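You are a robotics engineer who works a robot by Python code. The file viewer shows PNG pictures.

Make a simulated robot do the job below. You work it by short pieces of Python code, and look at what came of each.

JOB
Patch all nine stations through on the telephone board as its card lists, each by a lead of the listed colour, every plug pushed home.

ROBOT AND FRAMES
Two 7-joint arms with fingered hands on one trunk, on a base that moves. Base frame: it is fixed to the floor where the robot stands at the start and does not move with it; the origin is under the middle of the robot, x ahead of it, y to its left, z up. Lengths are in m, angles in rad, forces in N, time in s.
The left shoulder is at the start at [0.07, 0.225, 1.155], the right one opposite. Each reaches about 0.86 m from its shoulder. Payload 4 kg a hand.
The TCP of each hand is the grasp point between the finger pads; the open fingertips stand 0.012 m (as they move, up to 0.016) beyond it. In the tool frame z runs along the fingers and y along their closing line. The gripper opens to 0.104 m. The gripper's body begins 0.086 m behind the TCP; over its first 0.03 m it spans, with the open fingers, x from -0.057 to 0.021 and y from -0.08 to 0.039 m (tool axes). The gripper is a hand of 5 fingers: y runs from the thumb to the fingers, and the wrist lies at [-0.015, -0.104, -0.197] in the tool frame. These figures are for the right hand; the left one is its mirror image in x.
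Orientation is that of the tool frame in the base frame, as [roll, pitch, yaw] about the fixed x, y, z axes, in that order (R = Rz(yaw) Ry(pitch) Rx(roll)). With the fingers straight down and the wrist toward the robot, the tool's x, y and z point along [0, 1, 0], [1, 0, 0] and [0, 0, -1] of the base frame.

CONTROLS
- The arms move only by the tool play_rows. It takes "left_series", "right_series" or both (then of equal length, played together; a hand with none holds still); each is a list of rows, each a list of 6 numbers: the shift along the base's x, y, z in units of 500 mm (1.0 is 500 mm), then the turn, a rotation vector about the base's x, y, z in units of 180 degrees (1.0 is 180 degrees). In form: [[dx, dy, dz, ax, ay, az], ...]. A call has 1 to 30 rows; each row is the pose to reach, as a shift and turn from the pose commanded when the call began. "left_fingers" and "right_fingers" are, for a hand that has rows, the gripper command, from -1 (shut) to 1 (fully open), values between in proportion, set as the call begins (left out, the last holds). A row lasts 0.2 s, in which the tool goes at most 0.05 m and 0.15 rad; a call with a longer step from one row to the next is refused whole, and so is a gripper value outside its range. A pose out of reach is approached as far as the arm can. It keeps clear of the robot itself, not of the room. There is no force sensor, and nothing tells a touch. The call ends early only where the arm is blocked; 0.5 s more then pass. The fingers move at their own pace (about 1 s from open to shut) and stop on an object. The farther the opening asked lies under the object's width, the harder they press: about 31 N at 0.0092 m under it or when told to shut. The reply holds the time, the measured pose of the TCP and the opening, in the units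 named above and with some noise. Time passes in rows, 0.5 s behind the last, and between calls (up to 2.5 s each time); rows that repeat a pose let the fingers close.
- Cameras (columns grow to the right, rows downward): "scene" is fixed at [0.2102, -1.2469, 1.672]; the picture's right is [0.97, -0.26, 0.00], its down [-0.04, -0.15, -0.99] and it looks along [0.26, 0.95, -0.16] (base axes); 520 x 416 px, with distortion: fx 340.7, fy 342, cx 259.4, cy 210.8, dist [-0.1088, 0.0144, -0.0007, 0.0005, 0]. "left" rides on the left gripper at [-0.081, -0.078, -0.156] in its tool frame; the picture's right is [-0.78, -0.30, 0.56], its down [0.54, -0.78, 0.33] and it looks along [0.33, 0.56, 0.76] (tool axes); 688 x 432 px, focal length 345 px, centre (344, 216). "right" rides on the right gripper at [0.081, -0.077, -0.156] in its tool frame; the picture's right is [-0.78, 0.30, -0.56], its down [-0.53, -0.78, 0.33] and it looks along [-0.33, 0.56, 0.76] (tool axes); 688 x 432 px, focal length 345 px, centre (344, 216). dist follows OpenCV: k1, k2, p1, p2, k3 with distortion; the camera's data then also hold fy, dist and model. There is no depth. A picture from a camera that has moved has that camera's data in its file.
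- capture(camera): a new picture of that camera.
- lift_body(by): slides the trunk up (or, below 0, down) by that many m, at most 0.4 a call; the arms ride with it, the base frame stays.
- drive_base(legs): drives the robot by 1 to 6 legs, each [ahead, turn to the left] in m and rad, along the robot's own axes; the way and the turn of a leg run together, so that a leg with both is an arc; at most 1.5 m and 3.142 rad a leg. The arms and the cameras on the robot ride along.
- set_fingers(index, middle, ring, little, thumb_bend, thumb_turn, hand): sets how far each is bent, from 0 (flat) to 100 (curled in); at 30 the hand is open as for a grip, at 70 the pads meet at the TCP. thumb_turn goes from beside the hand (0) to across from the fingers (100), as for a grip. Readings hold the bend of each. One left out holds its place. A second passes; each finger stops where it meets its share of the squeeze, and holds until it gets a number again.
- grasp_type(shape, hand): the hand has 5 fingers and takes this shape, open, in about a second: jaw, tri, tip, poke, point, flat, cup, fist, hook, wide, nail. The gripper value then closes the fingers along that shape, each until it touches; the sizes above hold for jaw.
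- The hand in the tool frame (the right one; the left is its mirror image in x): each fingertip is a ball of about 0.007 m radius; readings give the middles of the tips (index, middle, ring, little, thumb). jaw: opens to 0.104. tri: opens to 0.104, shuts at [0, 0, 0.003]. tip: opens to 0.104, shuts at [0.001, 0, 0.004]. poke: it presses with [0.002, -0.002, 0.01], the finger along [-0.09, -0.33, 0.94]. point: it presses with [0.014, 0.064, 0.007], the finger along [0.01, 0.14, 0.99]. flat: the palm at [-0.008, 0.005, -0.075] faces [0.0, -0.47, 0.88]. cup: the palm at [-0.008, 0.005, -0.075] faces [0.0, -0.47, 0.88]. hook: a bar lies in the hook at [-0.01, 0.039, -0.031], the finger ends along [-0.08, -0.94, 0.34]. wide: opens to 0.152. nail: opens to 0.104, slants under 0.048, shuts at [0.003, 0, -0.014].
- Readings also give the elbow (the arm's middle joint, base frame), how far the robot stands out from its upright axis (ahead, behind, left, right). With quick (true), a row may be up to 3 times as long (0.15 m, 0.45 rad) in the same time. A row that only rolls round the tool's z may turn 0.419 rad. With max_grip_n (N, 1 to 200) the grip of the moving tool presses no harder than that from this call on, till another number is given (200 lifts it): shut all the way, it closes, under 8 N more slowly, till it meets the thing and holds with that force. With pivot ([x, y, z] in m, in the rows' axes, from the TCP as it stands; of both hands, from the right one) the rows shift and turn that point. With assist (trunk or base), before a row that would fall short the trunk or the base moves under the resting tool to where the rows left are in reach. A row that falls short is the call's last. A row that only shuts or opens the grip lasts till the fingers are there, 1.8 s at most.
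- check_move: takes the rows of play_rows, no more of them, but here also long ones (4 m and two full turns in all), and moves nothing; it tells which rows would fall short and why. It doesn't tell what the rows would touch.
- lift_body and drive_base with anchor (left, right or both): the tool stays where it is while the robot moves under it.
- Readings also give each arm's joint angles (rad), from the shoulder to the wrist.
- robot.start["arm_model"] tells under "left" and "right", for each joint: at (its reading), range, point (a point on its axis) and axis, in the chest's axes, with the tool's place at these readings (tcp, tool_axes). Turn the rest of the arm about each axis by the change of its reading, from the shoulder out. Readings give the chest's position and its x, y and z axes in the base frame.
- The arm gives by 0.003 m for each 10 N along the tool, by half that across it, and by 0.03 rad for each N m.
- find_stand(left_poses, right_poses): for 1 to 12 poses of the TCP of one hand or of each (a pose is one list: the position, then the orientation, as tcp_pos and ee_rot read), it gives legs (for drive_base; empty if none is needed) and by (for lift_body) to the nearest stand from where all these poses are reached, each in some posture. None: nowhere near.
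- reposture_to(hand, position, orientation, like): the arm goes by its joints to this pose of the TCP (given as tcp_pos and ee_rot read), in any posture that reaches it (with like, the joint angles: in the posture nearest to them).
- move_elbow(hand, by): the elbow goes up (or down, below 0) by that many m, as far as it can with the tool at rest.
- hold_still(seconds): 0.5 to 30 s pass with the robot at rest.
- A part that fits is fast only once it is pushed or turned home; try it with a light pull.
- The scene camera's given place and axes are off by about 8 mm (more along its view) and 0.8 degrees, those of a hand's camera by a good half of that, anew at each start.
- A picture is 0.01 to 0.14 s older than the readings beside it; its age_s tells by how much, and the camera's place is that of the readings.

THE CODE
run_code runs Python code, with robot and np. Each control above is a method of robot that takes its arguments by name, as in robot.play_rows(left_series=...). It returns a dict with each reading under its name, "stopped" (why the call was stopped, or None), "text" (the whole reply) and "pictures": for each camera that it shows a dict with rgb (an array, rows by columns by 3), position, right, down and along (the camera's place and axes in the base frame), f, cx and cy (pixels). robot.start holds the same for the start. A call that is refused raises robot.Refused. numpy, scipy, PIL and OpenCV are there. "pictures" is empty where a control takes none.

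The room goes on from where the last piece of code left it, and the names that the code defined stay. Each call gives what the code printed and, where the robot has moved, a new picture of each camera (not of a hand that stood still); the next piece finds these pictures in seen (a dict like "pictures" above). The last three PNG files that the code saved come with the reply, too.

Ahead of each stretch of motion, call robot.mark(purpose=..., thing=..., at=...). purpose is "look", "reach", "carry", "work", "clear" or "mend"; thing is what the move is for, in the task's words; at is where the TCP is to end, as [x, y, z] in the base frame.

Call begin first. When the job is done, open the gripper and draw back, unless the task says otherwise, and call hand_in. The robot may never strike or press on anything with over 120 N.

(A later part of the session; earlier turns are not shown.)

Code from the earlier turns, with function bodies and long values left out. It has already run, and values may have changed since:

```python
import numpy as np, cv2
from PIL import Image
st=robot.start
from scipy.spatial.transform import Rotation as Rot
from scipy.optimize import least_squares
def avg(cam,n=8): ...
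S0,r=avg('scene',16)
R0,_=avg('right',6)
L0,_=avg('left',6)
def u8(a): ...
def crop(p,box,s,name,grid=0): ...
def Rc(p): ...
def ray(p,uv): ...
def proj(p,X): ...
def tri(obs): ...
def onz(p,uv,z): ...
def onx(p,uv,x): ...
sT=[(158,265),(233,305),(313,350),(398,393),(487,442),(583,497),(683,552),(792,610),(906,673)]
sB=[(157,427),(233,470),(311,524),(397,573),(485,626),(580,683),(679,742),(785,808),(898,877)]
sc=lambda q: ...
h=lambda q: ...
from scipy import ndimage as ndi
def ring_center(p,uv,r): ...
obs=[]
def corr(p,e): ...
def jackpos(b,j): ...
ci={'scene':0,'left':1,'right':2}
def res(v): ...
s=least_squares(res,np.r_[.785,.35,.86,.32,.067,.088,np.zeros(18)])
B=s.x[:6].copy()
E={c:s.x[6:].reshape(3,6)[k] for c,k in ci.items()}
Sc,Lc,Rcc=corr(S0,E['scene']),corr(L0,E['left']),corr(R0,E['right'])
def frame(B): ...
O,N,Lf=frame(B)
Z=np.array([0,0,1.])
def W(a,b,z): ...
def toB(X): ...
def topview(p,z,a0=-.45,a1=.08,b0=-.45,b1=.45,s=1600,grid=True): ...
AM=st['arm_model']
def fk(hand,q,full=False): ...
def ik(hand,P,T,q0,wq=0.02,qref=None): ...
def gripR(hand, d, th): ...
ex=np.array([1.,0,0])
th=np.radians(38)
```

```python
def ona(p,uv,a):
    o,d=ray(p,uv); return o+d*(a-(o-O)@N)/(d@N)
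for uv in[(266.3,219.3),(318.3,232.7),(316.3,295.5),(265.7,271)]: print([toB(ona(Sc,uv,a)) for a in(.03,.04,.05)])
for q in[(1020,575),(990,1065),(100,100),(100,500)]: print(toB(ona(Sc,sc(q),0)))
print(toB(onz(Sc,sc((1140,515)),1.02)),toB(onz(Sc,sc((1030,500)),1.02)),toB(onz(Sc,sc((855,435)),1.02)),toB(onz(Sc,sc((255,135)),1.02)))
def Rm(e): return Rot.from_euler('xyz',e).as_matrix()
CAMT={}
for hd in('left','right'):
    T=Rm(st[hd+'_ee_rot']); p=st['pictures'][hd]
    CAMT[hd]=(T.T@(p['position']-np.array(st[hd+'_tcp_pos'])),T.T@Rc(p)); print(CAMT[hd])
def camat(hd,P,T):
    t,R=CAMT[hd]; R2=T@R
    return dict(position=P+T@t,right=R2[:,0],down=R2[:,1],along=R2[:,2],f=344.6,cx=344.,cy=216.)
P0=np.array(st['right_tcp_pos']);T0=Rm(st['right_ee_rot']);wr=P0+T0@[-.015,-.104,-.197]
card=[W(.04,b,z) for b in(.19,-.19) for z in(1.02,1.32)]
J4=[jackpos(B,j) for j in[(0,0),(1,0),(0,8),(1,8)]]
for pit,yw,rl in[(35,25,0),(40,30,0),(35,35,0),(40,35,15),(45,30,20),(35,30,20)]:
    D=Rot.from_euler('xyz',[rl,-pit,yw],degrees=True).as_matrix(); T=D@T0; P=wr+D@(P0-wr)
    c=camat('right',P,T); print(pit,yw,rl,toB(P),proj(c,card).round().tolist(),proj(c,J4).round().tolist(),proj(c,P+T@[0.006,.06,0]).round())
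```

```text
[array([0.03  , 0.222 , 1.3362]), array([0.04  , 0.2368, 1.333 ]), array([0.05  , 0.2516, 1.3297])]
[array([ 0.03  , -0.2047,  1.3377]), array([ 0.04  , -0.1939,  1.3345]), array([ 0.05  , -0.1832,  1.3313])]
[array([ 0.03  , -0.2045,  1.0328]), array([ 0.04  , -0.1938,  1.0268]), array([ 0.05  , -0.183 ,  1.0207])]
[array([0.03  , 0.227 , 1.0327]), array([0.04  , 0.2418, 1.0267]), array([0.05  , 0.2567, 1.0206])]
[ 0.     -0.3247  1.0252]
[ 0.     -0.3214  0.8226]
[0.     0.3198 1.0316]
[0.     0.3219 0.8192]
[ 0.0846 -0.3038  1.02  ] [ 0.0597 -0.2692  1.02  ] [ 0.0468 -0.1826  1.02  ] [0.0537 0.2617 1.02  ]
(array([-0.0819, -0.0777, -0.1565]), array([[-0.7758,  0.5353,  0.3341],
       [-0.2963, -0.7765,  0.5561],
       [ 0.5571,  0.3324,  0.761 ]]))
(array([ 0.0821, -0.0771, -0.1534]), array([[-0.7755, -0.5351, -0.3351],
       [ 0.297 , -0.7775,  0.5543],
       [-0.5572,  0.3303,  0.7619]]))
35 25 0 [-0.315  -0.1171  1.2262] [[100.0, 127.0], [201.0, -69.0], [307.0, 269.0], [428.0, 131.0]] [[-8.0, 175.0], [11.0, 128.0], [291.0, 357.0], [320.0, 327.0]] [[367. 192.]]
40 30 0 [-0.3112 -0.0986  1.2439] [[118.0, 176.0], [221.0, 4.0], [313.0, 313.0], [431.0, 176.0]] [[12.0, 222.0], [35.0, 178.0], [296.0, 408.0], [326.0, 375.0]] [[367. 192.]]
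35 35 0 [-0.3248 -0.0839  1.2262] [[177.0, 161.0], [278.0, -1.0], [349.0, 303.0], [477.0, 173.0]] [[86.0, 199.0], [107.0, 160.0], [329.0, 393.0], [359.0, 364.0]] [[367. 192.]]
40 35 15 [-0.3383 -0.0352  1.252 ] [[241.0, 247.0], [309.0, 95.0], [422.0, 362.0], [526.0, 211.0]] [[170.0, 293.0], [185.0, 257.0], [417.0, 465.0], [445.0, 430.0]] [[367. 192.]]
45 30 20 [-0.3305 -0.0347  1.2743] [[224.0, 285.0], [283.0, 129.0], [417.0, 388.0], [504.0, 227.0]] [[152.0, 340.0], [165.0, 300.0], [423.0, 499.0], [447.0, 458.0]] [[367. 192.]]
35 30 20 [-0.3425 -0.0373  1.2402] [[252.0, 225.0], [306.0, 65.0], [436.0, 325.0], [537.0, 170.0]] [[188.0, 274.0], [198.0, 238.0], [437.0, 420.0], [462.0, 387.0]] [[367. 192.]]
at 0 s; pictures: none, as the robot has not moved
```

```python
card=[W(.04,b,z) for b in(.23,-.195) for z in(1.03,1.333)]
best=[]
for pit in range(25,65,5):
  for yw in range(0,45,5):
    for rl in range(-30,35,5):
        D=Rot.from_euler('xyz',[rl,-pit,yw],degrees=True); T=D.as_matrix()@T0; P=wr+D.apply(P0-wr)
        c=camat('right',P,T); uv=proj(c,card)
        if (uv[:,0]>10).all() and (uv[:,1]>5).all() and (uv[:,1]<425).all() and ((uv[:,0]<345)|(uv[:,1]<135)).all() and uv[2,0]<300:
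            uj=proj(c,[jackpos(B,(r,i)) for r in(0,1) for i in range(9)])
            best.append((round(np.degrees(D.magnitude())),pit,yw,rl,int(((uj[:,0]>5)&(uj[:,1]<427)).sum()),uv.round().tolist()))
for b in sorted(best)[:15]: print(b)
```

```text
at 0 s; pictures: none, as the robot has not moved
```

```python
card=[W(.04,b,z) for b in(.22,-.10) for z in(1.035,1.30)]
best=[]
for pit in range(25,75,5):
  for yw in range(0,45,5):
    for rl in range(-40,35,5):
        D=Rot.from_euler('xyz',[rl,-pit,yw],degrees=True); T=D.as_matrix()@T0; P=wr+D.apply(P0-wr)
        c=camat('right',P,T); uv=proj(c,card)
        if (uv[:,0]>10).all() and (uv[:,1]>5).all() and (uv[:,1]<425).all() and ((uv[:,0]<345)|(uv[:,1]<140)).all() and uv[2,0]<310:
            uj=proj(c,[jackpos(B,(r,i)) for r in(0,1) for i in range(9)])
            best.append((round(np.degrees(D.magnitude())),pit,yw,rl,int(((uj[:,0]>5)&(uj[:,1]<427)).sum()),uv.round().tolist()))
for b in sorted(best)[:15]: print(b)
```

```text
(42, 30, 0, 30, 18, [[87.0, 213.0], [64.0, 17.0], [296.0, 243.0], [328.0, 81.0]])
(44, 35, 5, 25, 18, [[81.0, 213.0], [89.0, 23.0], [288.0, 262.0], [336.0, 107.0]])
(46, 35, 0, 30, 18, [[73.0, 240.0], [65.0, 49.0], [286.0, 272.0], [321.0, 113.0]])
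(46, 40, 5, 20, 15, [[19.0, 216.0], [48.0, 14.0], [249.0, 278.0], [308.0, 122.0]])
(47, 40, 10, 20, 17, [[73.0, 219.0], [107.0, 37.0], [278.0, 285.0], [339.0, 135.0]])
(47, 40, 15, 15, 18, [[81.0, 199.0], [130.0, 22.0], [278.0, 280.0], [350.0, 134.0]])
(47, 40, 20, 10, 18, [[89.0, 182.0], [153.0, 11.0], [278.0, 277.0], [361.0, 137.0]])
(48, 40, 5, 25, 16, [[64.0, 242.0], [85.0, 56.0], [277.0, 292.0], [326.0, 138.0]])
(50, 40, 0, 30, 16, [[57.0, 267.0], [63.0, 80.0], [275.0, 302.0], [314.0, 144.0]])
(50, 45, 15, 10, 14, [[14.0, 203.0], [86.0, 18.0], [235.0, 297.0], [316.0, 150.0]])
(50, 45, 20, 5, 14, [[23.0, 186.0], [108.0, 8.0], [234.0, 293.0], [324.0, 152.0]])
(51, 45, 15, 15, 15, [[60.0, 230.0], [118.0, 56.0], [264.0, 311.0], [336.0, 164.0]])
(52, 45, 5, 25, 14, [[45.0, 271.0], [79.0, 87.0], [264.0, 323.0], [316.0, 168.0]])
(52, 45, 10, 20, 14, [[52.0, 249.0], [99.0, 70.0], [264.0, 316.0], [326.0, 165.0]])
(52, 45, 20, 10, 15, [[67.0, 214.0], [138.0, 46.0], [262.0, 308.0], [344.0, 166.0]])
at 0 s; pictures: none, as the robot has not moved
```

```python
from scipy.spatial.transform import Slerp
CMD={hd:(np.array(st[hd+'_tcp_pos']),Rm(st[hd+'_ee_rot'])) for hd in('left','right')}
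LAST=dict(st); LOG=[]
def meas(hd,r=None):
    r=r or LAST; return np.array(r[hd+'_tcp_pos']),Rm(r[hd+'_ee_rot'])
def upd(r):
    global LAST
    LAST={**LAST,**{k:v for k,v in r.items() if k!='pictures'}}; LOG.append(r)
    if r.get('stopped'): print('STOPPED',r['stopped'])
    return r
def path(start,wps,v=.04,w=.13,n=None,smooth=0.0):
    pts=[start]+list(wps); Ps=np.array([p[0] for p in pts]); Rs=Rot.from_matrix(np.array([p[1] for p in pts]))
    vs=np.broadcast_to(v,len(wps))
    seg=np.array([max(np.linalg.norm(Ps[i+1]-Ps[i])/vs[i],(Rs[i+1]*Rs[i].inv()).magnitude()/w,1e-3) for i in range(len(wps))])
    s=np.r_[0,np.cumsum(seg)]; m=n or max(1,int(np.ceil(s[-1]-1e-6)))
    t=np.linspace(0,s[-1],m+1)[1:]; t[-1]=s[-1]
    sl=Slerp(s,Rs)
    return [(np.array([np.interp(x,s,Ps[:,k]) for k in range(3)]),sl(x).as_matrix()) for x in t]
def torows(start,poses): return [list(map(float,np.r_[(P-start[0])/.5,Rot.from_matrix(T@start[1].T).as_rotvec()/np.pi])) for P,T in poses]
def play(poses,fing=None,**kw):
    # poses: dict hand -> list of poses
    n=max(len(p) for p in poses.values()); poses={h_:list(p)+[p[-1]]*(n-len(p)) for h_,p in poses.items()}
    for i in range(0,n,30):
        a=dict(kw)
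        for hd,p in poses.items():
            a[hd+'_series']=torows(CMD[hd],p[i:i+30])
            if fing and hd in fing and i==0: a[hd+'_fingers']=float(fing[hd])
        r=upd(robot.play_rows(**a))
        for hd,p in poses.items(): CMD[hd]=p[i:i+30][-1]
        bad=False
        for hd in poses:
            P,T=meas(hd); e=P-CMD[hd][0]; er=Rot.from_matrix(T@CMD[hd][1].T).as_rotvec()
            print(hd,'at',toB(P),'err mm',(np.array([e@N,e@Lf,e[2]])*1e3).round(1),'rot',er.round(3),'w',r[hd+'_grip_width'],'t',r['time_s'])
        if r.get('stopped'): print(r['text']); break
    return r
def go(hd,wps,f=None,v=.04,w=.13,n=None,**kw):
    return play({hd:path(CMD[hd],wps,v,w,n)},None if f is None else {hd:f},**kw)
def chk(hd,wps,v=.04):
    p=path(CMD[hd],wps,v)
    if len(p)>30: p=path(CMD[hd],wps,n=30)
    return robot.check_move(**{hd+'_series':torows(CMD[hd],p)})['text']
D=Rot.from_euler('xyz',[25,-35,5],degrees=True); T=D.as_matrix()@T0; P=wr+D.apply(P0-wr)
print(chk('right',[(P,T)]))
robot.mark(purpose='look',thing='the card on the telephone board',at=P.tolist())
r=go('right',[(P,T)]); print(r['text'])
R1,_=avg('right',6); print(R1['position'],r['pictures']['right']['position'],camat('right',*meas('right'))['position'])
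crop(R1,(0,0,480,432),3,'a.png')
```

```text
every row is in reach
right fingertips at the last pose, as now bent (base frame): [[0.555, 0.164, 1.28], [0.562, 0.15, 1.274], [0.565, 0.133, 1.271], [0.559, 0.111, 1.279], [0.461, 0.15, 1.211]]
right at [-0.3095 -0.1036  1.2459] err mm [-0.7 -0.4 -0.7] rot [-0.005 -0.     0.001] w 0.1037 t 1.7
time_s: 1.7
left_tcp_pos: [0.343, 0.5057, 0.9806]
left_ee_rot: [-3.141, 0.002, 1.57]
left_grip_width: 0.1035
left_shape: jaw
left_bend: [30.0, 30.0, 30.0, 30.0, 30.0, 97.0]
left_fingertips: [[-0.0063, 0.0583, 0.0035], [0.0112, 0.0588, 0.0043], [0.0275, 0.0602, 0.0003], [0.0437, 0.0565, -0.0197], [0.0003, -0.0599, 0.0022]]
left_joint angles: [-0.555, 0.955, 1.105, 2.147, 1.307, -1.553, 0.01]
left_elbow: [-0.0177, 0.5028, 0.9999]
right_tcp_pos: [0.5079, 0.1518, 1.2459]
right_ee_rot: [2.485, -0.35, 1.92]
right_grip_width: 0.1037
right_shape: jaw
right_bend: [30.0, 30.0, 30.0, 30.0, 30.0, 97.0]
right_fingertips: [[0.0059, 0.0584, 0.003], [-0.0111, 0.0595, 0.0041], [-0.0281, 0.0589, 0.0005], [-0.043, 0.0571, -0.0188], [0.0006, -0.0589, 0.0027]]
right_joint angles: [1.997, 0.188, -1.415, 1.878, -2.389, 1.33, -1.361]
right_elbow: [0.368, -0.2706, 1.2925]
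right joints allow a turn about the tool's z of: [5.061, -1.047]
trunk travel left (down, up): [-0.65, 0.29]
robot x, y, heading: [-0.0018, -0.0028, -0.003]
stands out: [0.576, 0.27, 0.579, 0.327]
chest position: [-0.0006, 0.0009, 1.1543]
chest axes: [[1.0, 0.0, 0.0], [0.0, 1.0, -0.0005], [0.0, 0.0005, 1.0]]
Traceback (most recent call last):
  File "code10", line 47, in <module>
    R1,_=avg('right',6); print(R1['position'],r['pictures']['right']['position'],camat('right',*meas('right'))['position'])
                                              ~~~~~~~~~~~~~^^^^^^^^^
KeyError: 'right'
at 2 s; pictures: scene, right
```

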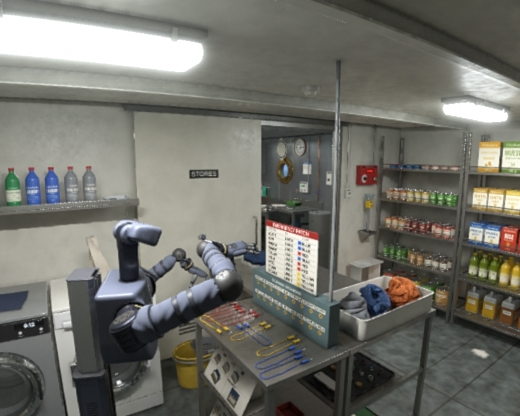

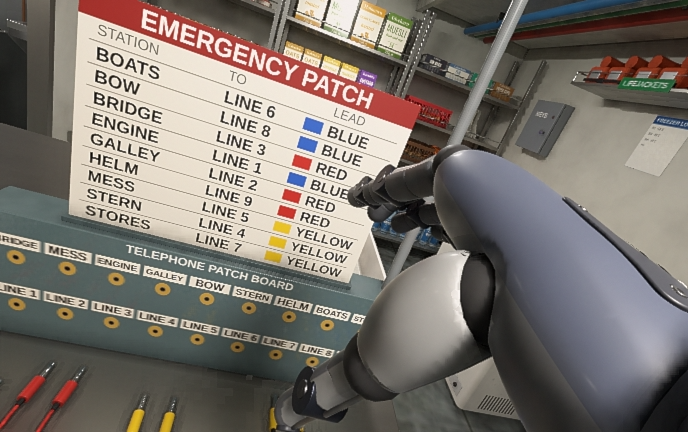

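```python
print(R1['position'],camat('right',*meas('right'))['position'],seen['right']['position'])
def frontview(p,a,b0=-.33,b1=.33,z0=.82,z1=1.35,s=2000):
    zz=z1-np.arange(int((z1-z0)*s))/s; bb=b1-np.arange(int((b1-b0)*s))/s
    A,Bm=np.meshgrid(zz,bb,indexing='ij')
    X=O+a*N+Bm.reshape(-1,1)*Lf+Z*A.reshape(-1,1)
    uv=proj(p,X).reshape(A.shape+(2,)).astype(np.float32)
    return cv2.remap(u8(p['rgb']),uv[...,0],uv[...,1],cv2.INTER_CUBIC)
Image.fromarray(frontview(corr(R1,E['right']),0)).save('a.png')
```

```text
[0.3448 0.1449 1.3444] [0.3449 0.1474 1.344 ] [0.3448 0.1449 1.3444]
at 2 s; pictures: a.png
```

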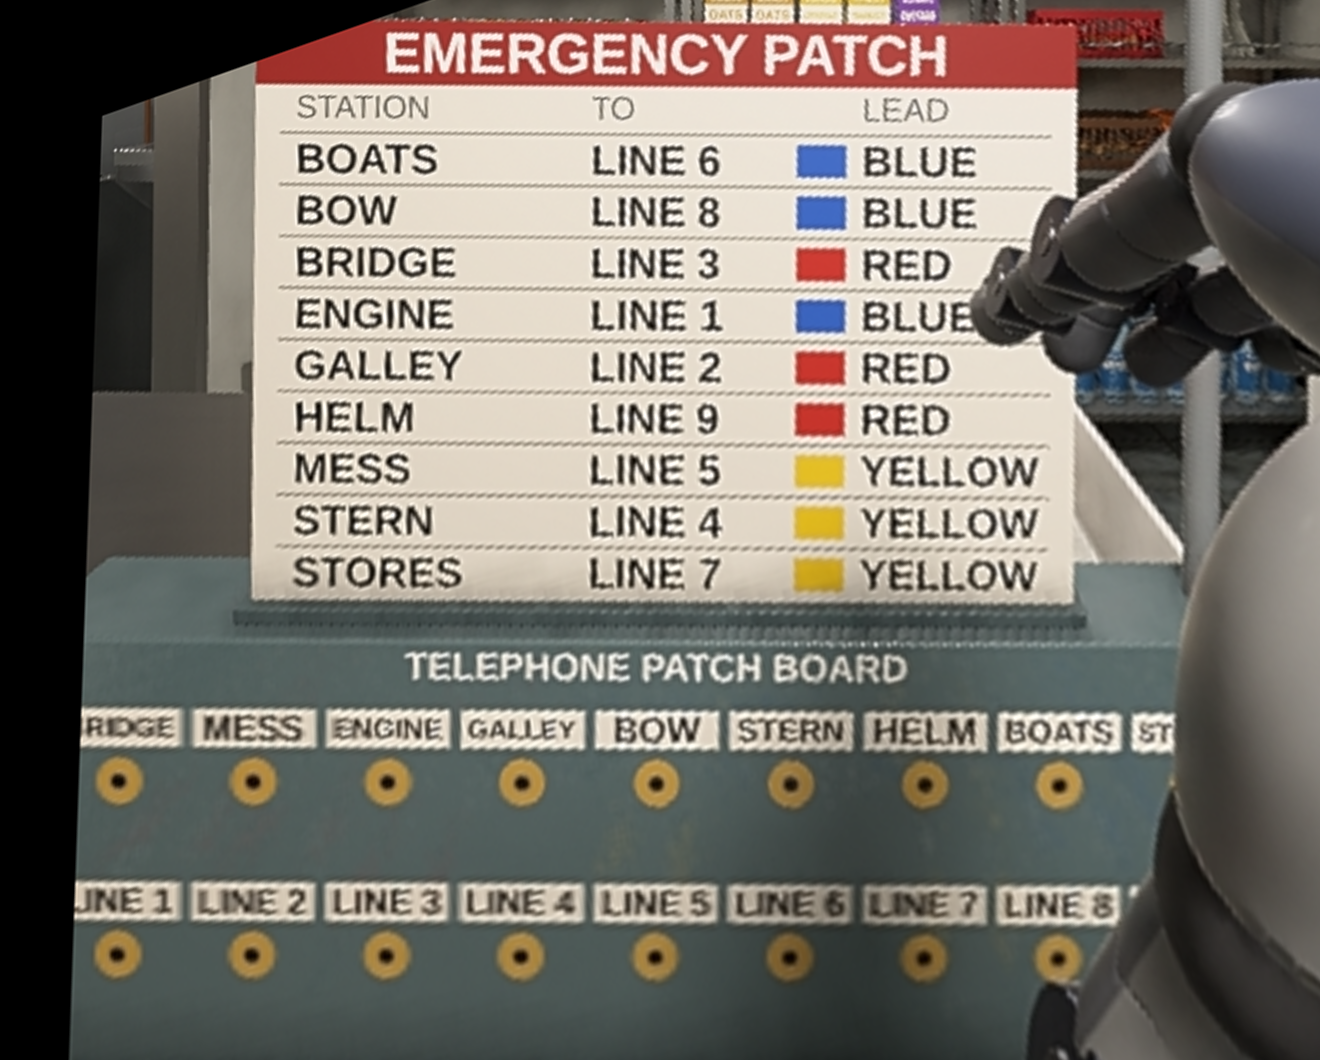

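```python
for z in(0,.2,.3,.4): print(z,[onz(Rcc,uv,z).round(3).tolist() for uv in[(2,431),(60,421),(122,431)]])
for hd,p,r_ in(('right',R1,LAST),('right',R0,st),('left',L0,st)):
    P,T=meas(hd,r_); print(T.T@(p['position']-P),(T.T@Rc(p)).T.ravel())
crop(R0,(0,280,344,432),4,'a.png')
crop(S0,(60,280,300,416),5,'b.png')
crop(L0,(230,100,688,432),3,'c.png')
ps=[]
def pose6(P,T): return list(map(float,P))+list(map(float,Rot.from_matrix(T).as_euler('xyz')))
rp=[pose6(jackpos(B,(0,i))-N*.02,gripR('right',N,th)) for i in(4,8)]
lp=[pose6(jackpos(B,(0,i))-N*.02,gripR('left',N,th)) for i in(0,4)]
print(robot.find_stand(left_poses=lp,right_poses=rp)['text'])
```

```text
0 [[0.175, 0.212, 0.0], [0.226, 0.114, 0.0], [0.247, -0.036, 0.0]]
0.2 [[0.204, 0.2, 0.2], [0.248, 0.117, 0.2], [0.265, -0.01, 0.2]]
0.3 [[0.219, 0.194, 0.3], [0.258, 0.119, 0.3], [0.274, 0.004, 0.3]]
0.4 [[0.234, 0.188, 0.4], [0.269, 0.12, 0.4], [0.283, 0.017, 0.4]]
[ 0.0801 -0.0771 -0.1549] [-0.7764  0.2964 -0.5562 -0.5347 -0.7769  0.3323 -0.3336  0.5554  0.7617]
[ 0.0821 -0.0771 -0.1534] [-0.7755  0.297  -0.5572 -0.5351 -0.7775  0.3303 -0.3351  0.5543  0.7619]
[-0.0819 -0.0777 -0.1565] [-0.7758 -0.2963  0.5571  0.5353 -0.7765  0.3324  0.3341  0.5561  0.761 ]
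legs: [[0.0, 0.785], [0.2121, 0.0], [0.0, -0.524]]
by: -0.1
at 2 s; pictures: scene, a.png, b.png, c.png
```

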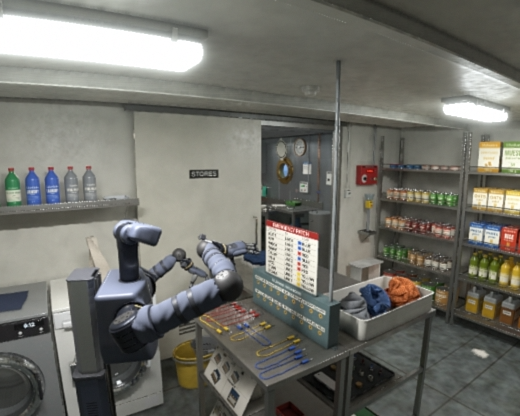

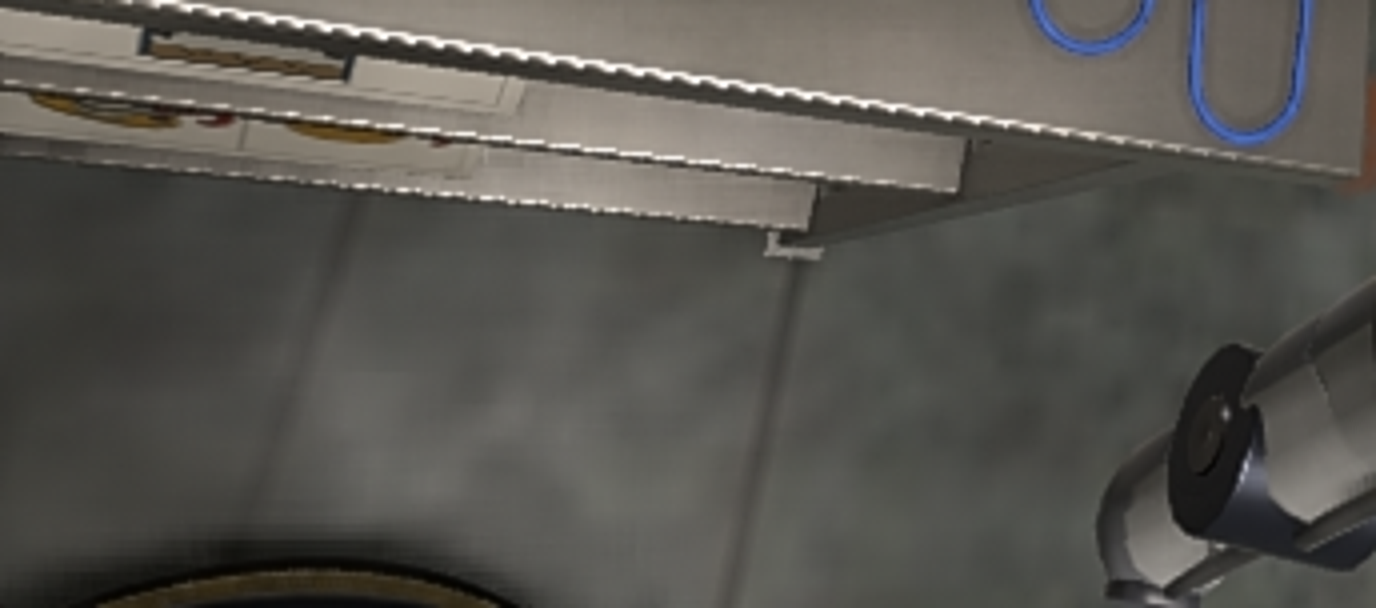

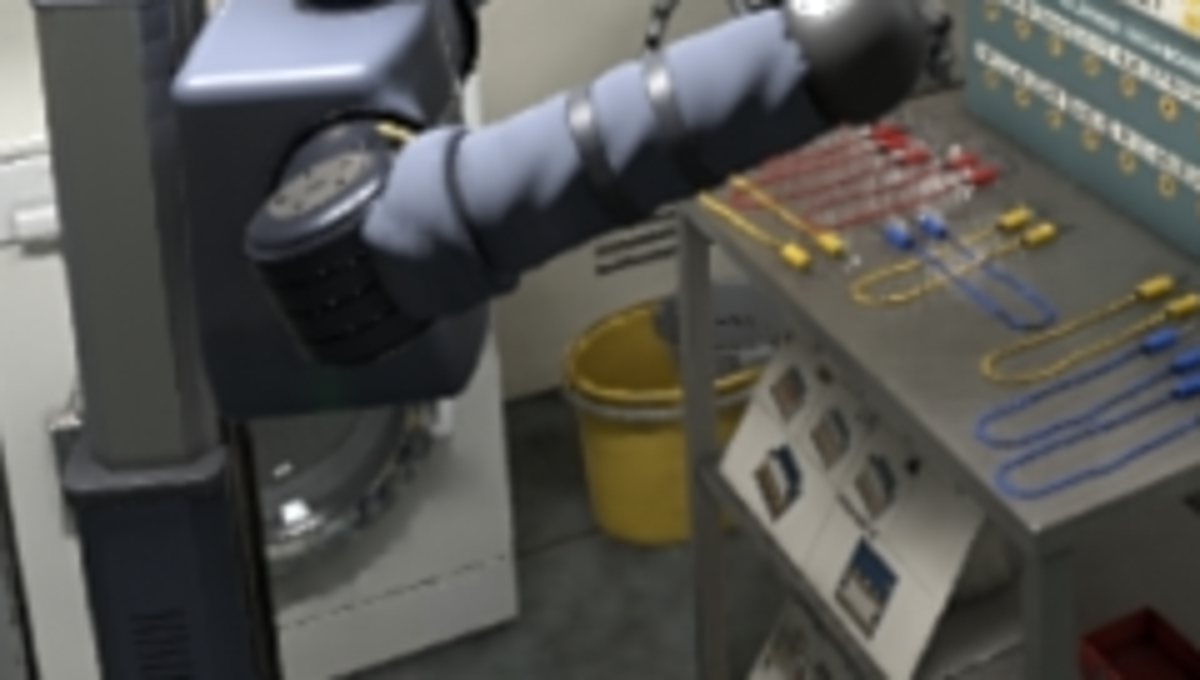

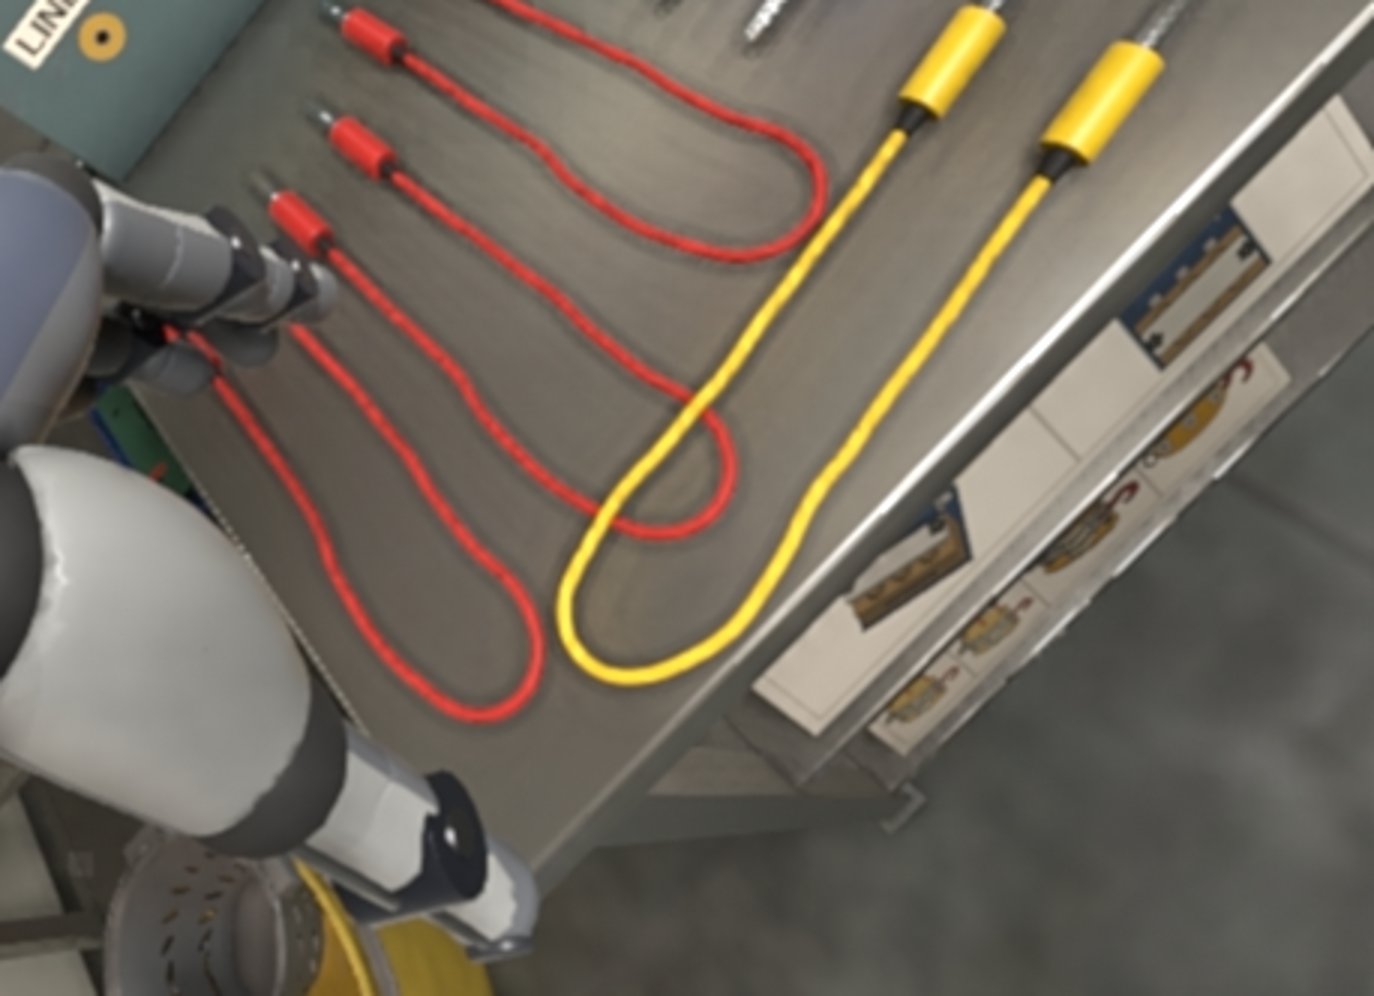

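```python
def Rz(a): return Rot.from_rotvec([0,0,a]).as_matrix()
def grip(hand,yaw=0,th=np.radians(38),roll=0,n=None):
    n=N if n is None else n
    d=Rz(yaw)@n; sg=1 if hand=='right' else -1
    return Rot.from_rotvec(d*roll*sg).as_matrix()@gripR(hand,d,th)
def test(hand,P,T,stand,seeds=None):
    a,b,hdg,dz=stand; C=W(a,b,1.155+dz); Rb=Rz(B[3]+hdg)
    s=1 if hand=='right' else -1
    best=None
    for q0 in seeds or [[1.4,.3,-1.7*s,1.3,-2.4*s,1.6*s,-.3*s],[.9,.3,-.9*s,1.5,-2*s,1.2*s,-1*s],[1.6,.3,-1.4*s,1.8,-1.8*s,1.7*s,-1.4*s]]:
        q,e=ik(hand,Rb.T@(P-C),Rb.T@T,q0)
        if best is None or e<best[1]: best=(q,e)
        if e<1e-3: break
    return best
d=np.radians
tasks={'right':[('BCr',W(-.155,-.345,.827),0,0),('YBl',W(-.08,-.152,.827),0,0),('YAl',W(-.115,.04,.827),0,0),('RCr',W(-.09,.144,.827),0,0),('RCl',W(-.09,.186,.827),0,0),('BA',W(-.238,.07,.827),90,0),
 ('L9',W(-.02,-.267,.8775),0,0),('L5',W(-.02,0,.8775),0,0),('T5',W(-.02,0,.963),0,0),('L4',W(-.02,.067,.8775),0,0),('L4r',W(-.02,.067,.8775),0,30),('T3r',W(-.02,.133,.963),0,36),('L1r',W(-.02,.267,.8775),0,60)],
 'left':[('RAl',W(-.13,.34,.827),0,0),('RCr',W(-.09,.144,.827),0,0),('YAr',W(-.115,0,.827),0,0),('YC',W(-.346,.09,.827),-85,0),('L1',W(-.02,.267,.8775),0,0),('L4',W(-.02,.067,.8775),0,0),('T4',W(-.02,.067,.963),0,0),('L5',W(-.02,0,.8775),0,0),('L5r',W(-.02,0,.8775),0,30),('T6r',W(-.02,-.067,.963),0,36)]}
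for stand in[(-.69,0,0,-.03),(-.69,.05,d(5),-.03),(-.69,.0,d(20),-.03),(-.69,.05,d(20),-.03)]:
    print('stand',stand)
    for hd in tasks:
        for nm,P,yw,rl in tasks[hd]:
            q,e=test(hd,P,grip(hd,d(yw),th,d(rl)),stand); print(' ',hd,nm,q.round(2),'FAIL %.3f'%e if e>1e-3 else '')
```

```text
stand (-0.69, 0, 0, -0.03)
  right BCr [ 1.39  1.   -1.87  2.06 -2.67  1.67 -0.11] 
  right YBl [ 1.37  0.38 -1.78  1.63 -2.5   1.84 -0.05] 
  right YAl [ 1.32 -0.16 -1.75  1.23 -2.43  1.97  0.02] 
  right RCr [ 1.2  -0.38 -1.55  0.58 -2.73  1.84 -0.23] FAIL 0.141
  right RCl [ 1.24 -0.38 -1.68  0.34 -2.58  1.77 -0.23] FAIL 0.179
  right BA [ 0.83  0.5  -1.32  2.09 -2.84  1.12 -1.37] 
  right L9 [ 1.48  0.61 -1.75  1.57 -2.49  1.64 -0.3 ] 
  right L5 [ 1.44 -0.12 -1.71  1.   -2.42  1.8  -0.22] 
  right T5 [ 1.58 -0.1  -1.64  1.07 -2.34  1.9  -0.29] 
  right L4 [ 1.32 -0.38 -1.47  0.63 -2.71  1.78 -0.38] FAIL 0.006
  right L4r [ 1.38 -0.04 -1.5   1.11 -2.34  1.55 -0.03] 
  right T3r [ 1.51 -0.2  -1.39  0.95 -2.25  1.57 -0.06] 
  right L1r [ 1.36 -0.38 -1.47  0.52 -2.17  1.02  0.04] FAIL 0.078
  left RAl [ 0.23 -0.02  0.05  1.97 -0.65 -1.51  1.55] 
  left RCr [ 0.34 -0.37 -0.22  1.65 -1.05 -1.55  1.81] 
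  left YAr [ 0.5  -0.37 -0.65  1.38 -0.91 -1.88  2.19] 
  left YC [-0.4  -0.24  0.04  2.49  0.39 -1.49  0.22] FAIL 0.037
  left L1 [ 0.6  -0.06 -0.12  1.57 -0.71 -1.6   1.7 ] 
  left L4 [ 0.71 -0.37 -0.36  1.24 -0.91 -1.71  2.02] 
  left T4 [ 0.86 -0.37 -0.37  1.29 -0.87 -1.87  1.9 ] 
  left L5 [ 0.87 -0.38 -0.59  1.   -0.68 -1.81  2.26] 
  left L5r [ 0.73 -0.38 -0.29  1.32 -0.49 -1.71  2.23] 
  left T6r [ 0.98 -0.38 -0.44  1.2  -0.21 -1.85  2.46] 
stand (-0.69, 0.05, np.float64(0.08726646259971647), -0.03)
  right BCr [ 1.38  1.27 -1.88  2.09 -2.72  1.54 -0.17] 
  right YBl [ 1.38  0.64 -1.8   1.78 -2.52  1.81 -0.04] 
  right YAl [ 1.37  0.1  -1.79  1.5  -2.36  1.99  0.14] FAIL 0.003
  right RCr [ 1.32 -0.25 -1.73  0.99 -2.43  1.92 -0.03] 
  right RCl [ 1.19 -0.38 -1.51  0.72 -2.74  1.91 -0.2 ] FAIL 0.025
  right BA [ 0.73  0.76 -1.21  2.23 -2.82  1.06 -1.38] 
  right L9 [ 1.49  0.87 -1.77  1.67 -2.51  1.58 -0.32] 
  right L5 [ 1.45  0.17 -1.71  1.3  -2.41  1.86 -0.15] 
  right T5 [ 1.58  0.19 -1.64  1.35 -2.33  1.95 -0.23] 
  right L4 [ 1.44 -0.04 -1.7   1.07 -2.4   1.85 -0.17] 
  right L4r [ 1.37  0.24 -1.5   1.38 -2.32  1.59  0.02] 
  right T3r [ 1.49  0.1  -1.39  1.27 -2.23  1.65  0.02] 
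  right L1r [ 1.27 -0.12 -1.35  1.   -2.35  1.18  0.17] 
  left RAl [ 0.26 -0.24 -0.05  1.89 -0.84 -1.44  1.54] 
  left RCr [ 0.44 -0.37 -0.46  1.46 -0.97 -1.67  1.99] 
  left YAr [ 0.83 -0.38 -1.1   1.08 -0.32 -1.99  2.58] FAIL 0.006
  left YC [-0.41 -0.37 -0.23  2.49  0.15 -1.44  0.18] 
  left L1 [ 0.64 -0.29 -0.15  1.42 -0.88 -1.53  1.73] 
  left L4 [ 0.94 -0.38 -0.75  0.93 -0.5  -1.8   2.33] 
  left T4 [ 1.08 -0.38 -0.74  1.   -0.43 -1.94  2.23] 
  left L5 [ 1.21 -0.38 -1.18  0.58  0.05 -1.76  2.62] FAIL 0.084
  left L5r [ 0.92 -0.38 -0.63  1.05 -0.19 -1.68  2.53] 
  left T6r [ 1.25 -0.38 -0.85  0.87  0.26 -1.69  2.77] FAIL 0.024
stand (-0.69, 0.0, np.float64(0.3490658503988659), -0.03)
  right BCr [ 1.32  1.55 -1.91  2.28 -2.75  1.64 -0.02] 
  right YBl [ 1.34  0.88 -1.78  1.95 -2.48  1.92  0.12] 
  right YAl [ 1.45  0.28 -1.89  1.61 -2.15  1.99  0.36] FAIL 0.006
  right RCr [ 1.35 -0.03 -1.74  1.12 -2.3   1.99  0.13] FAIL 0.003
  right RCl [ 1.32 -0.19 -1.69  0.87 -2.38  1.96  0.03] 
  right BA [ 0.56  0.88 -1.08  2.36 -2.84  1.2  -1.21] FAIL 0.047
  right L9 [ 1.47  1.17 -1.77  1.89 -2.51  1.7  -0.2 ] 
  right L5 [ 1.43  0.42 -1.68  1.47 -2.36  1.98 -0.01] 
  right T5 [ 1.69  0.43 -1.78  1.52 -2.14  1.99 -0.02] FAIL 0.005
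  right L4 [ 1.43  0.22 -1.67  1.25 -2.36  1.98 -0.04] 
  right L4r [ 1.36  0.49 -1.48  1.56 -2.31  1.68  0.18] 
  right T3r [ 1.47  0.35 -1.37  1.44 -2.22  1.74  0.17] 
  right L1r [ 1.27  0.14 -1.34  1.18 -2.38  1.26  0.35] 
  left RAl [ 0.37 -0.37 -0.11  1.65 -0.82 -1.3   1.47] 
  left RCr [ 0.58 -0.38 -0.7   1.27 -0.74 -1.64  2.06] 
  left YAr [ 0.94 -0.38 -1.34  0.99 -0.07 -1.89  2.63] FAIL 0.078
  left YC [-0.24 -0.36 -0.24  2.35  0.26 -1.58  0.09] 
  left L1 [ 0.78 -0.37 -0.31  1.13 -0.76 -1.43  1.81] 
  left L4 [ 1.18 -0.38 -1.23  0.69  0.05 -1.65  2.49] FAIL 0.088
  left T4 [ 1.34 -0.38 -1.2   0.76  0.17 -1.77  2.43] FAIL 0.074
  left L5 [ 1.23 -0.38 -1.34  0.54  0.18 -1.66  2.58] FAIL 0.216
  left L5r [ 1.15 -0.38 -1.05  0.8   0.29 -1.49  2.64] FAIL 0.060
  left T6r [ 1.42 -0.38 -1.17  0.7   0.65 -1.5   2.77] FAIL 0.136
stand (-0.69, 0.05, np.float64(0.3490658503988659), -0.03)
  right BCr [ 1.32  1.69 -1.92  2.23 -2.79  1.48 -0.1 ] 
  right YBl [ 1.35  1.02 -1.81  2.01 -2.53  1.85  0.07] 
  right YAl [ 1.46  0.42 -1.9   1.76 -2.19  1.99  0.38] FAIL 0.006
  right RCr [ 1.39  0.13 -1.8   1.34 -2.24  1.99  0.21] FAIL 0.004
  right RCl [ 1.36 -0.   -1.76  1.16 -2.29  1.99  0.14] FAIL 0.003
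  right BA [ 0.29  1.   -0.81  2.42 -2.84  1.08 -1.32] FAIL 0.031
  right L9 [ 1.47  1.3  -1.78  1.89 -2.54  1.6  -0.27] 
  right L5 [ 1.44  0.57 -1.7   1.61 -2.38  1.96 -0.01] 
  right T5 [ 1.68  0.58 -1.78  1.65 -2.18  1.99 -0.04] FAIL 0.004
  right L4 [ 1.43  0.37 -1.68  1.42 -2.36  1.98 -0.01] 
  right L4r [ 1.35  0.64 -1.48  1.68 -2.3   1.66  0.17] 
  right T3r [ 1.47  0.5  -1.37  1.59 -2.2   1.74  0.16] 
  right L1r [ 1.24  0.3  -1.33  1.37 -2.37  1.29  0.37] 
  left RAl [ 0.34 -0.37 -0.25  1.64 -0.87 -1.38  1.59] 
  left RCr [ 0.71 -0.38 -0.92  1.15 -0.54 -1.75  2.27] 
  left YAr [ 0.99 -0.38 -1.42  0.85  0.03 -1.89  2.71] FAIL 0.177
  left YC [-0.3  -0.37 -0.43  2.32  0.13 -1.48  0.17] 
  left L1 [ 0.81 -0.37 -0.48  1.07 -0.68 -1.52  1.95] 
  left L4 [ 1.23 -0.38 -1.33  0.57  0.16 -1.65  2.56] FAIL 0.185
  left T4 [ 1.41 -0.38 -1.31  0.63  0.31 -1.76  2.51] FAIL 0.167
  left L5 [ 1.23 -0.38 -1.35  0.47  0.18 -1.7   2.62] FAIL 0.306
  left L5r [ 1.24 -0.38 -1.2   0.66  0.45 -1.45  2.75] FAIL 0.145
  left T6r [ 1.47 -0.38 -1.25  0.6   0.74 -1.47  2.84] FAIL 0.224
at 2 s; pictures: none, as the robot has not moved
```

```python
print('washer foot',onz(Sc,(163,402),0),'bucket foot',onz(Sc,(187,388),0),'washer1 top',onz(Sc,(50,338),.85),onz(Sc,(5,345),.85))
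print('door foot',onz(Sc,(170,358),0))
x,y,hg=LAST['robot x, y, heading']
tg=W(-.69,.05,0); dv=tg[:2]-np.array([0,0]); az=np.arctan2(dv[1],dv[0]); print(tg,np.degrees(az),np.linalg.norm(dv),B[3]+d(5)-az)
for hd in('left','right'): print(fk(hd,np.zeros(7),True)[3].round(2).tolist())
```

```text
washer foot [0.0802 0.9223 0.    ] bucket foot [0.2559 1.0425 0.    ] washer1 top [-0.3891  0.3736  0.85  ] [-0.5805  0.3358  0.85  ]
door foot [0.1375 1.479  0.    ]
[0.0986 0.1804 0.    ] 61.35426962577229 0.20561530904063569 -0.66975687144807
[[0.0, -1.0, -0.0], [1.0, -0.0, 0.0], [-0.0, -0.0, 1.0], [-0.0, -1.0, -0.0], [-0.0, -0.0, 1.0], [0.0, -1.0, -0.0], [0.0, -0.0, 1.0]]
[[0.0, -1.0, -0.0], [-1.0, 0.0, -0.0], [0.0, 0.0, -1.0], [-0.0, -1.0, -0.0], [0.0, 0.0, -1.0], [-0.0, -1.0, -0.0], [0.0, 0.0, -1.0]]
at 2 s; pictures: none, as the robot has not moved
```

```python
def sync(hds=('left','right')):
    for hd in hds: CMD[hd]=meas(hd)
Rb=Rz(B[3]+d(5)); Pend=tg+Rb@np.array(LAST['right_tcp_pos'])
robot.mark(purpose='reach',thing='the leads before the telephone board',at=Pend.tolist())
r=upd(robot.drive_base(legs=[[0,float(az)],[float(np.linalg.norm(dv)),0],[0,float(B[3]+d(5)-az)]])); print(r['text']); sync()
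print(toB(r['chest position']),toB(r['right_tcp_pos']),toB(r['left_tcp_pos']))
```

```text
time_s: 8.0
left_tcp_pos: [0.2046, 0.7853, 0.9799]
left_ee_rot: [3.14, 0.001, 1.984]
left_grip_width: 0.1037
left_shape: jaw
left_bend: [30.0, 30.0, 30.0, 30.0, 30.0, 97.0]
left_fingertips: [[-0.0063, 0.0583, 0.0035], [0.0112, 0.0588, 0.0043], [0.0275, 0.0602, 0.0003], [0.0437, 0.0565, -0.0197], [0.0003, -0.0599, 0.0022]]
left_joint angles: [-0.553, 0.955, 1.105, 2.147, 1.307, -1.555, 0.01]
left_elbow: [-0.1237, 0.6402, 0.9982]
right_tcp_pos: [0.4975, 0.5275, 1.2463]
right_ee_rot: [2.484, -0.354, 2.334]
right_grip_width: 0.1037
right_shape: jaw
right_bend: [30.0, 30.0, 30.0, 30.0, 30.0, 97.0]
right_fingertips: [[0.0059, 0.0584, 0.003], [-0.0111, 0.0595, 0.0041], [-0.0281, 0.0589, 0.0005], [-0.043, 0.0571, -0.0188], [0.0006, -0.0589, 0.0027]]
right_joint angles: [1.995, 0.192, -1.415, 1.88, -2.391, 1.326, -1.36]
right_elbow: [0.5362, 0.085, 1.2914]
trunk travel left (down, up): [-0.649, 0.291]
robot x, y, heading: [0.0908, 0.1848, 0.411]
stands out: [0.576, 0.27, 0.579, 0.327]
chest position: [0.0935, 0.1845, 1.154]
chest axes: [[0.916, 0.4013, 0.0], [-0.4013, 0.916, -0.0007], [-0.0003, 0.0006, 1.0]]
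[-0.6936  0.0554  1.154 ] [-0.2034  0.257   1.2463] [-0.4024  0.5926  0.9799]
at 8 s; pictures: scene, right, left
```

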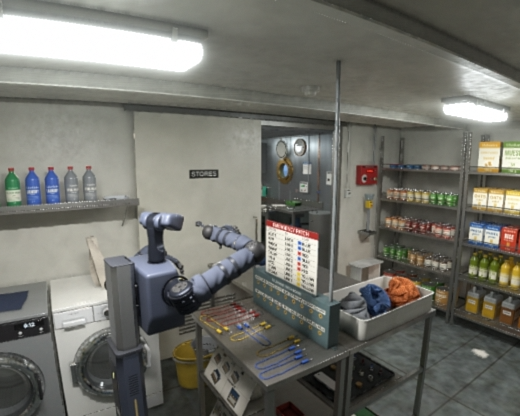

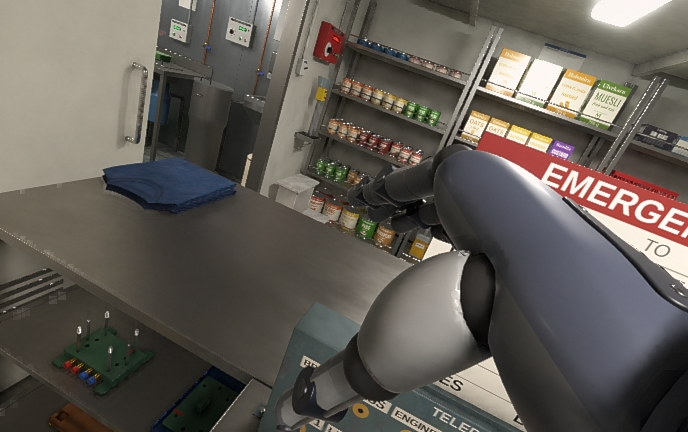

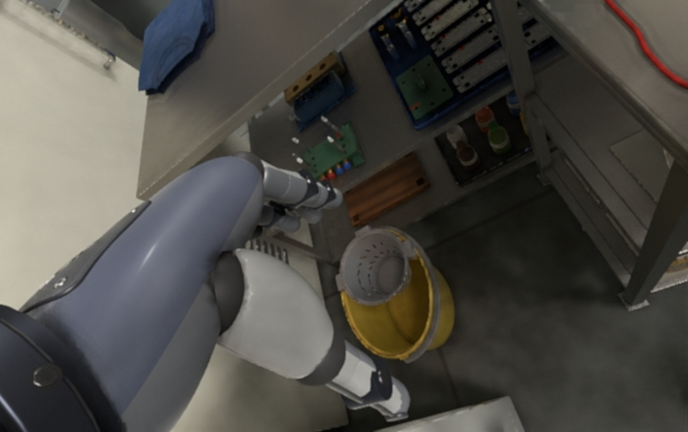

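```python
CAMT['right']=(np.array([.081,-.077,-.155]),Rc(dict(right=[-.776,.2967,-.5567],down=[-.535,-.777,.3315],along=[-.334,.555,.7617])))
Mx=np.diag([-1,1,1.])
CAMT['left']=(np.array([-.081,-.078,-.156]),Rc(dict(right=[-.776,-.2967,.5567],down=[.535,-.777,.3315],along=[.334,.555,.7617])))
def Tobs(hand,yaw,dip,roll=0):
    sg=1 if hand=='left' else -1
    z=-Lf*sg; y=N; T=np.array([np.cross(y,z),y,z]).T
    return Rz(sg*yaw)@Rot.from_rotvec(N*dip*sg).as_matrix()@Rot.from_rotvec(z*roll*sg).as_matrix()@T
pts=[jackpos(B,(0,5)),jackpos(B,(1,4)),jackpos(B,(0,8)),jackpos(B,(1,8)),W(-.133,-.229,.827),W(-.155,-.345,.827),W(-.08,-.152,.827)]
for yw,dp in[(0,10),(10,10),(20,10),(10,0),(20,20)]:
    T=Tobs('left',d(yw),d(dp)); P=W(-.15,.2,.93); c=camat('left',P,T)
    print(yw,dp,toB(c['position']),proj(c,pts).round().tolist())
Pr=W(-.133,-.229,.827)+Z*.08-N*.04; Tr=grip('right')
print(chk('right',[(Pr,Tr)],v=.05)); print(Pr)
print(chk('left',[(W(-.15,.2,.93),Tobs('left',d(10),d(10)))],v=.05))
```

```text
0 10 [-0.228   0.3396  1.0369] [[418.0, 224.0], [444.0, 168.0], [477.0, 248.0], [521.0, 220.0], [484.0, 331.0], [516.0, 343.0], [445.0, 297.0]]
10 10 [-0.2511  0.3239  1.0369] [[442.0, 255.0], [469.0, 198.0], [507.0, 290.0], [555.0, 264.0], [510.0, 381.0], [548.0, 401.0], [467.0, 337.0]]
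20 10 [-0.271   0.3045  1.0369] [[464.0, 290.0], [494.0, 229.0], [538.0, 339.0], [593.0, 315.0], [537.0, 441.0], [584.0, 474.0], [489.0, 384.0]]
10 0 [-0.2539  0.3401  1.011 ] [[409.0, 273.0], [442.0, 218.0], [462.0, 312.0], [507.0, 290.0], [461.0, 400.0], [493.0, 422.0], [425.0, 355.0]]
20 20 [-0.264   0.285   1.0595] [[501.0, 270.0], [525.0, 205.0], [593.0, 315.0], [655.0, 285.0], [594.0, 422.0], [654.0, 455.0], [537.0, 365.0]]
every row is in reach
right fingertips at the last pose, as now bent (base frame): [[0.701, 0.021, 0.908], [0.689, 0.016, 0.897], [0.674, 0.011, 0.89], [0.651, 0.005, 0.895], [0.66, 0.13, 0.905]]
[0.6764 0.0747 0.907 ]
every row is in reach
left fingertips at the last pose, as now bent (base frame): [[0.619, 0.513, 0.937], [0.619, 0.515, 0.92], [0.617, 0.521, 0.904], [0.604, 0.539, 0.892], [0.515, 0.46, 0.931]]
at 8 s; pictures: scene
```

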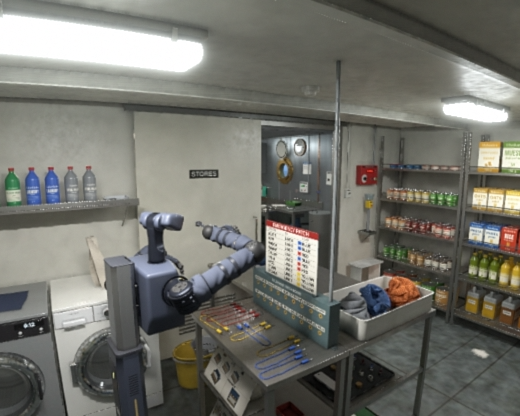

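```python
def fv(w): return 2*w/.104-1
robot.mark(purpose='reach',thing='the first plug of a blue lead',at=Pr.tolist())
r=upd(robot.grasp_type(shape='tip',hand='right')); print(r['right_fingertips'],r['right_bend'],r['right_grip_width'])
Pl=W(-.15,.2,.92); Tl=Tobs('left',0,d(10))
pr=path(CMD['right'],[(Pr,Tr)],v=.045,w=.14); pl=path(CMD['left'],[(Pl,Tl)],v=.045,w=.14); n=max(len(pr),len(pl)); print(n)
r=play({'right':path(CMD['right'],[(Pr,Tr)],n=n),'left':path(CMD['left'],[(Pl,Tl)],n=n)},{'right':fv(.028)}); print(r['text'])
```

```text
[[0.0, 0.0579, 0.0019], [-0.0088, -0.0041, -0.0418], [-0.0255, -0.0077, -0.0493], [-0.0371, -0.01, -0.0544], [0.0006, -0.0589, 0.0027]] [31.0, 90.0, 92.0, 92.0, 33.0, 97.0] 0.0976
14
right at [-0.1723 -0.229   0.9081] err mm [0.7 0.  1.1] rot [ 0.003 -0.003  0.004] w 0.0271 t 12.9
left at [-0.1499  0.1995  0.9201] err mm [ 0.1 -0.5  0.1] rot [ 0.     0.001 -0.   ] w 0.1037 t 12.9
time_s: 12.9
left_tcp_pos: [0.5661, 0.4894, 0.9201]
left_ee_rot: [-3.138, 1.396, 1.888]
left_grip_width: 0.1037
left_shape: jaw
left_bend: [30.0, 30.0, 30.0, 30.0, 30.0, 97.0]
left_fingertips: [[-0.0063, 0.0583, 0.0035], [0.0112, 0.0588, 0.0043], [0.0275, 0.0602, 0.0003], [0.0437, 0.0565, -0.0197], [0.0003, -0.0599, 0.0022]]
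left_joint angles: [0.309, 0.49, -0.279, 1.665, 1.674, -0.813, 0.391]
left_elbow: [0.1067, 0.5999, 0.8817]
right_tcp_pos: [0.6771, 0.0749, 0.9081]
right_ee_rot: [-3.139, -0.667, 0.316]
right_grip_width: 0.0271
right_shape: tip
right_bend: [59.0, 93.0, 95.0, 96.0, 60.0, 100.0]
right_fingertips: [[0.0, 0.0213, 0.004], [-0.0085, -0.004, -0.0471], [-0.0257, -0.0074, -0.0548], [-0.0368, -0.0077, -0.0621], [0.0004, -0.0226, 0.0027]]
right_joint angles: [1.85, 0.916, -2.281, 2.246, -2.382, 1.733, 0.18]
right_elbow: [0.5419, -0.14, 1.2002]
left joints allow a turn about the tool's z of: [1.92, -2.793]
right joints allow a turn about the tool's z of: [3.491, -0.524]
trunk travel left (down, up): [-0.649, 0.291]
robot x, y, heading: [0.0908, 0.1848, 0.411]
stands out: [0.635, 0.27, 0.449, 0.553]
chest position: [0.0926, 0.1835, 1.1553]
chest axes: [[0.9156, 0.4021, 0.0], [-0.4021, 0.9156, -0.0003], [-0.0001, 0.0003, 1.0]]
at 13 s; pictures: scene, right, left
```

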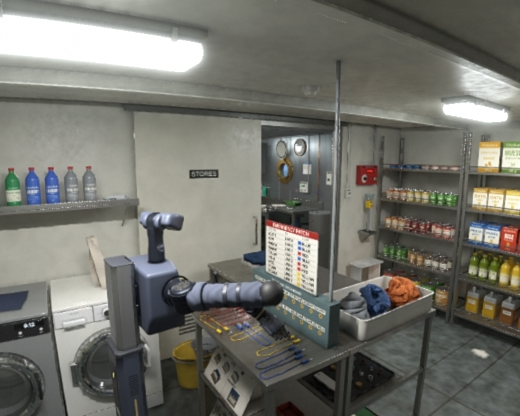

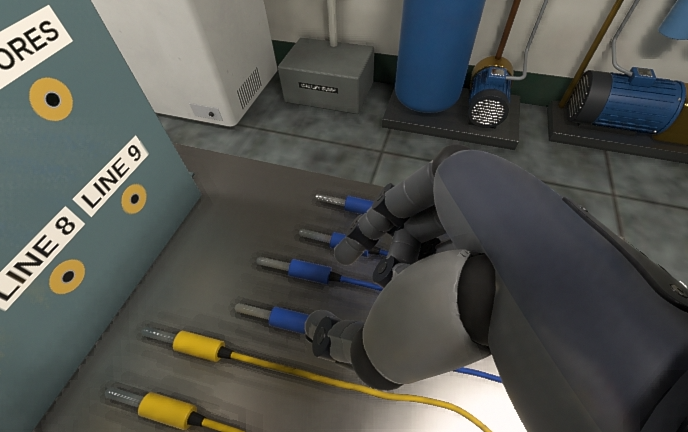

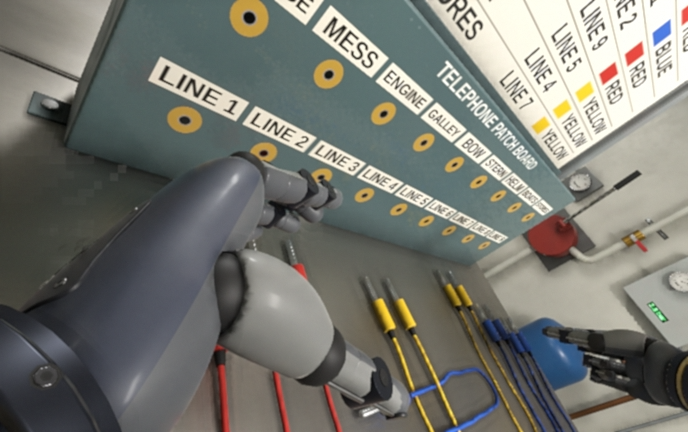

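```python
def snap(cams=('right','left'),n=4):
    out={}
    for c in cams:
        p,_=avg(c,n); p['cam']=c; p['tcp']=meas(c) if c!='scene' else None; p['cmd']=CMD.get(c); p['tips']=np.array(LAST[c+'_fingertips']) if c!='scene' else None; out[c]=p
    return out
s2=snap(); R2,L2=s2['right'],s2['left']
crop(R2,(0,60,230,310),5,'a.png'); crop(R2,(90,170,430,432),4,'b.png'); crop(L2,(430,250,688,432),5,'c.png')
```

```text
at 13 s; pictures: a.png, b.png, c.png
```

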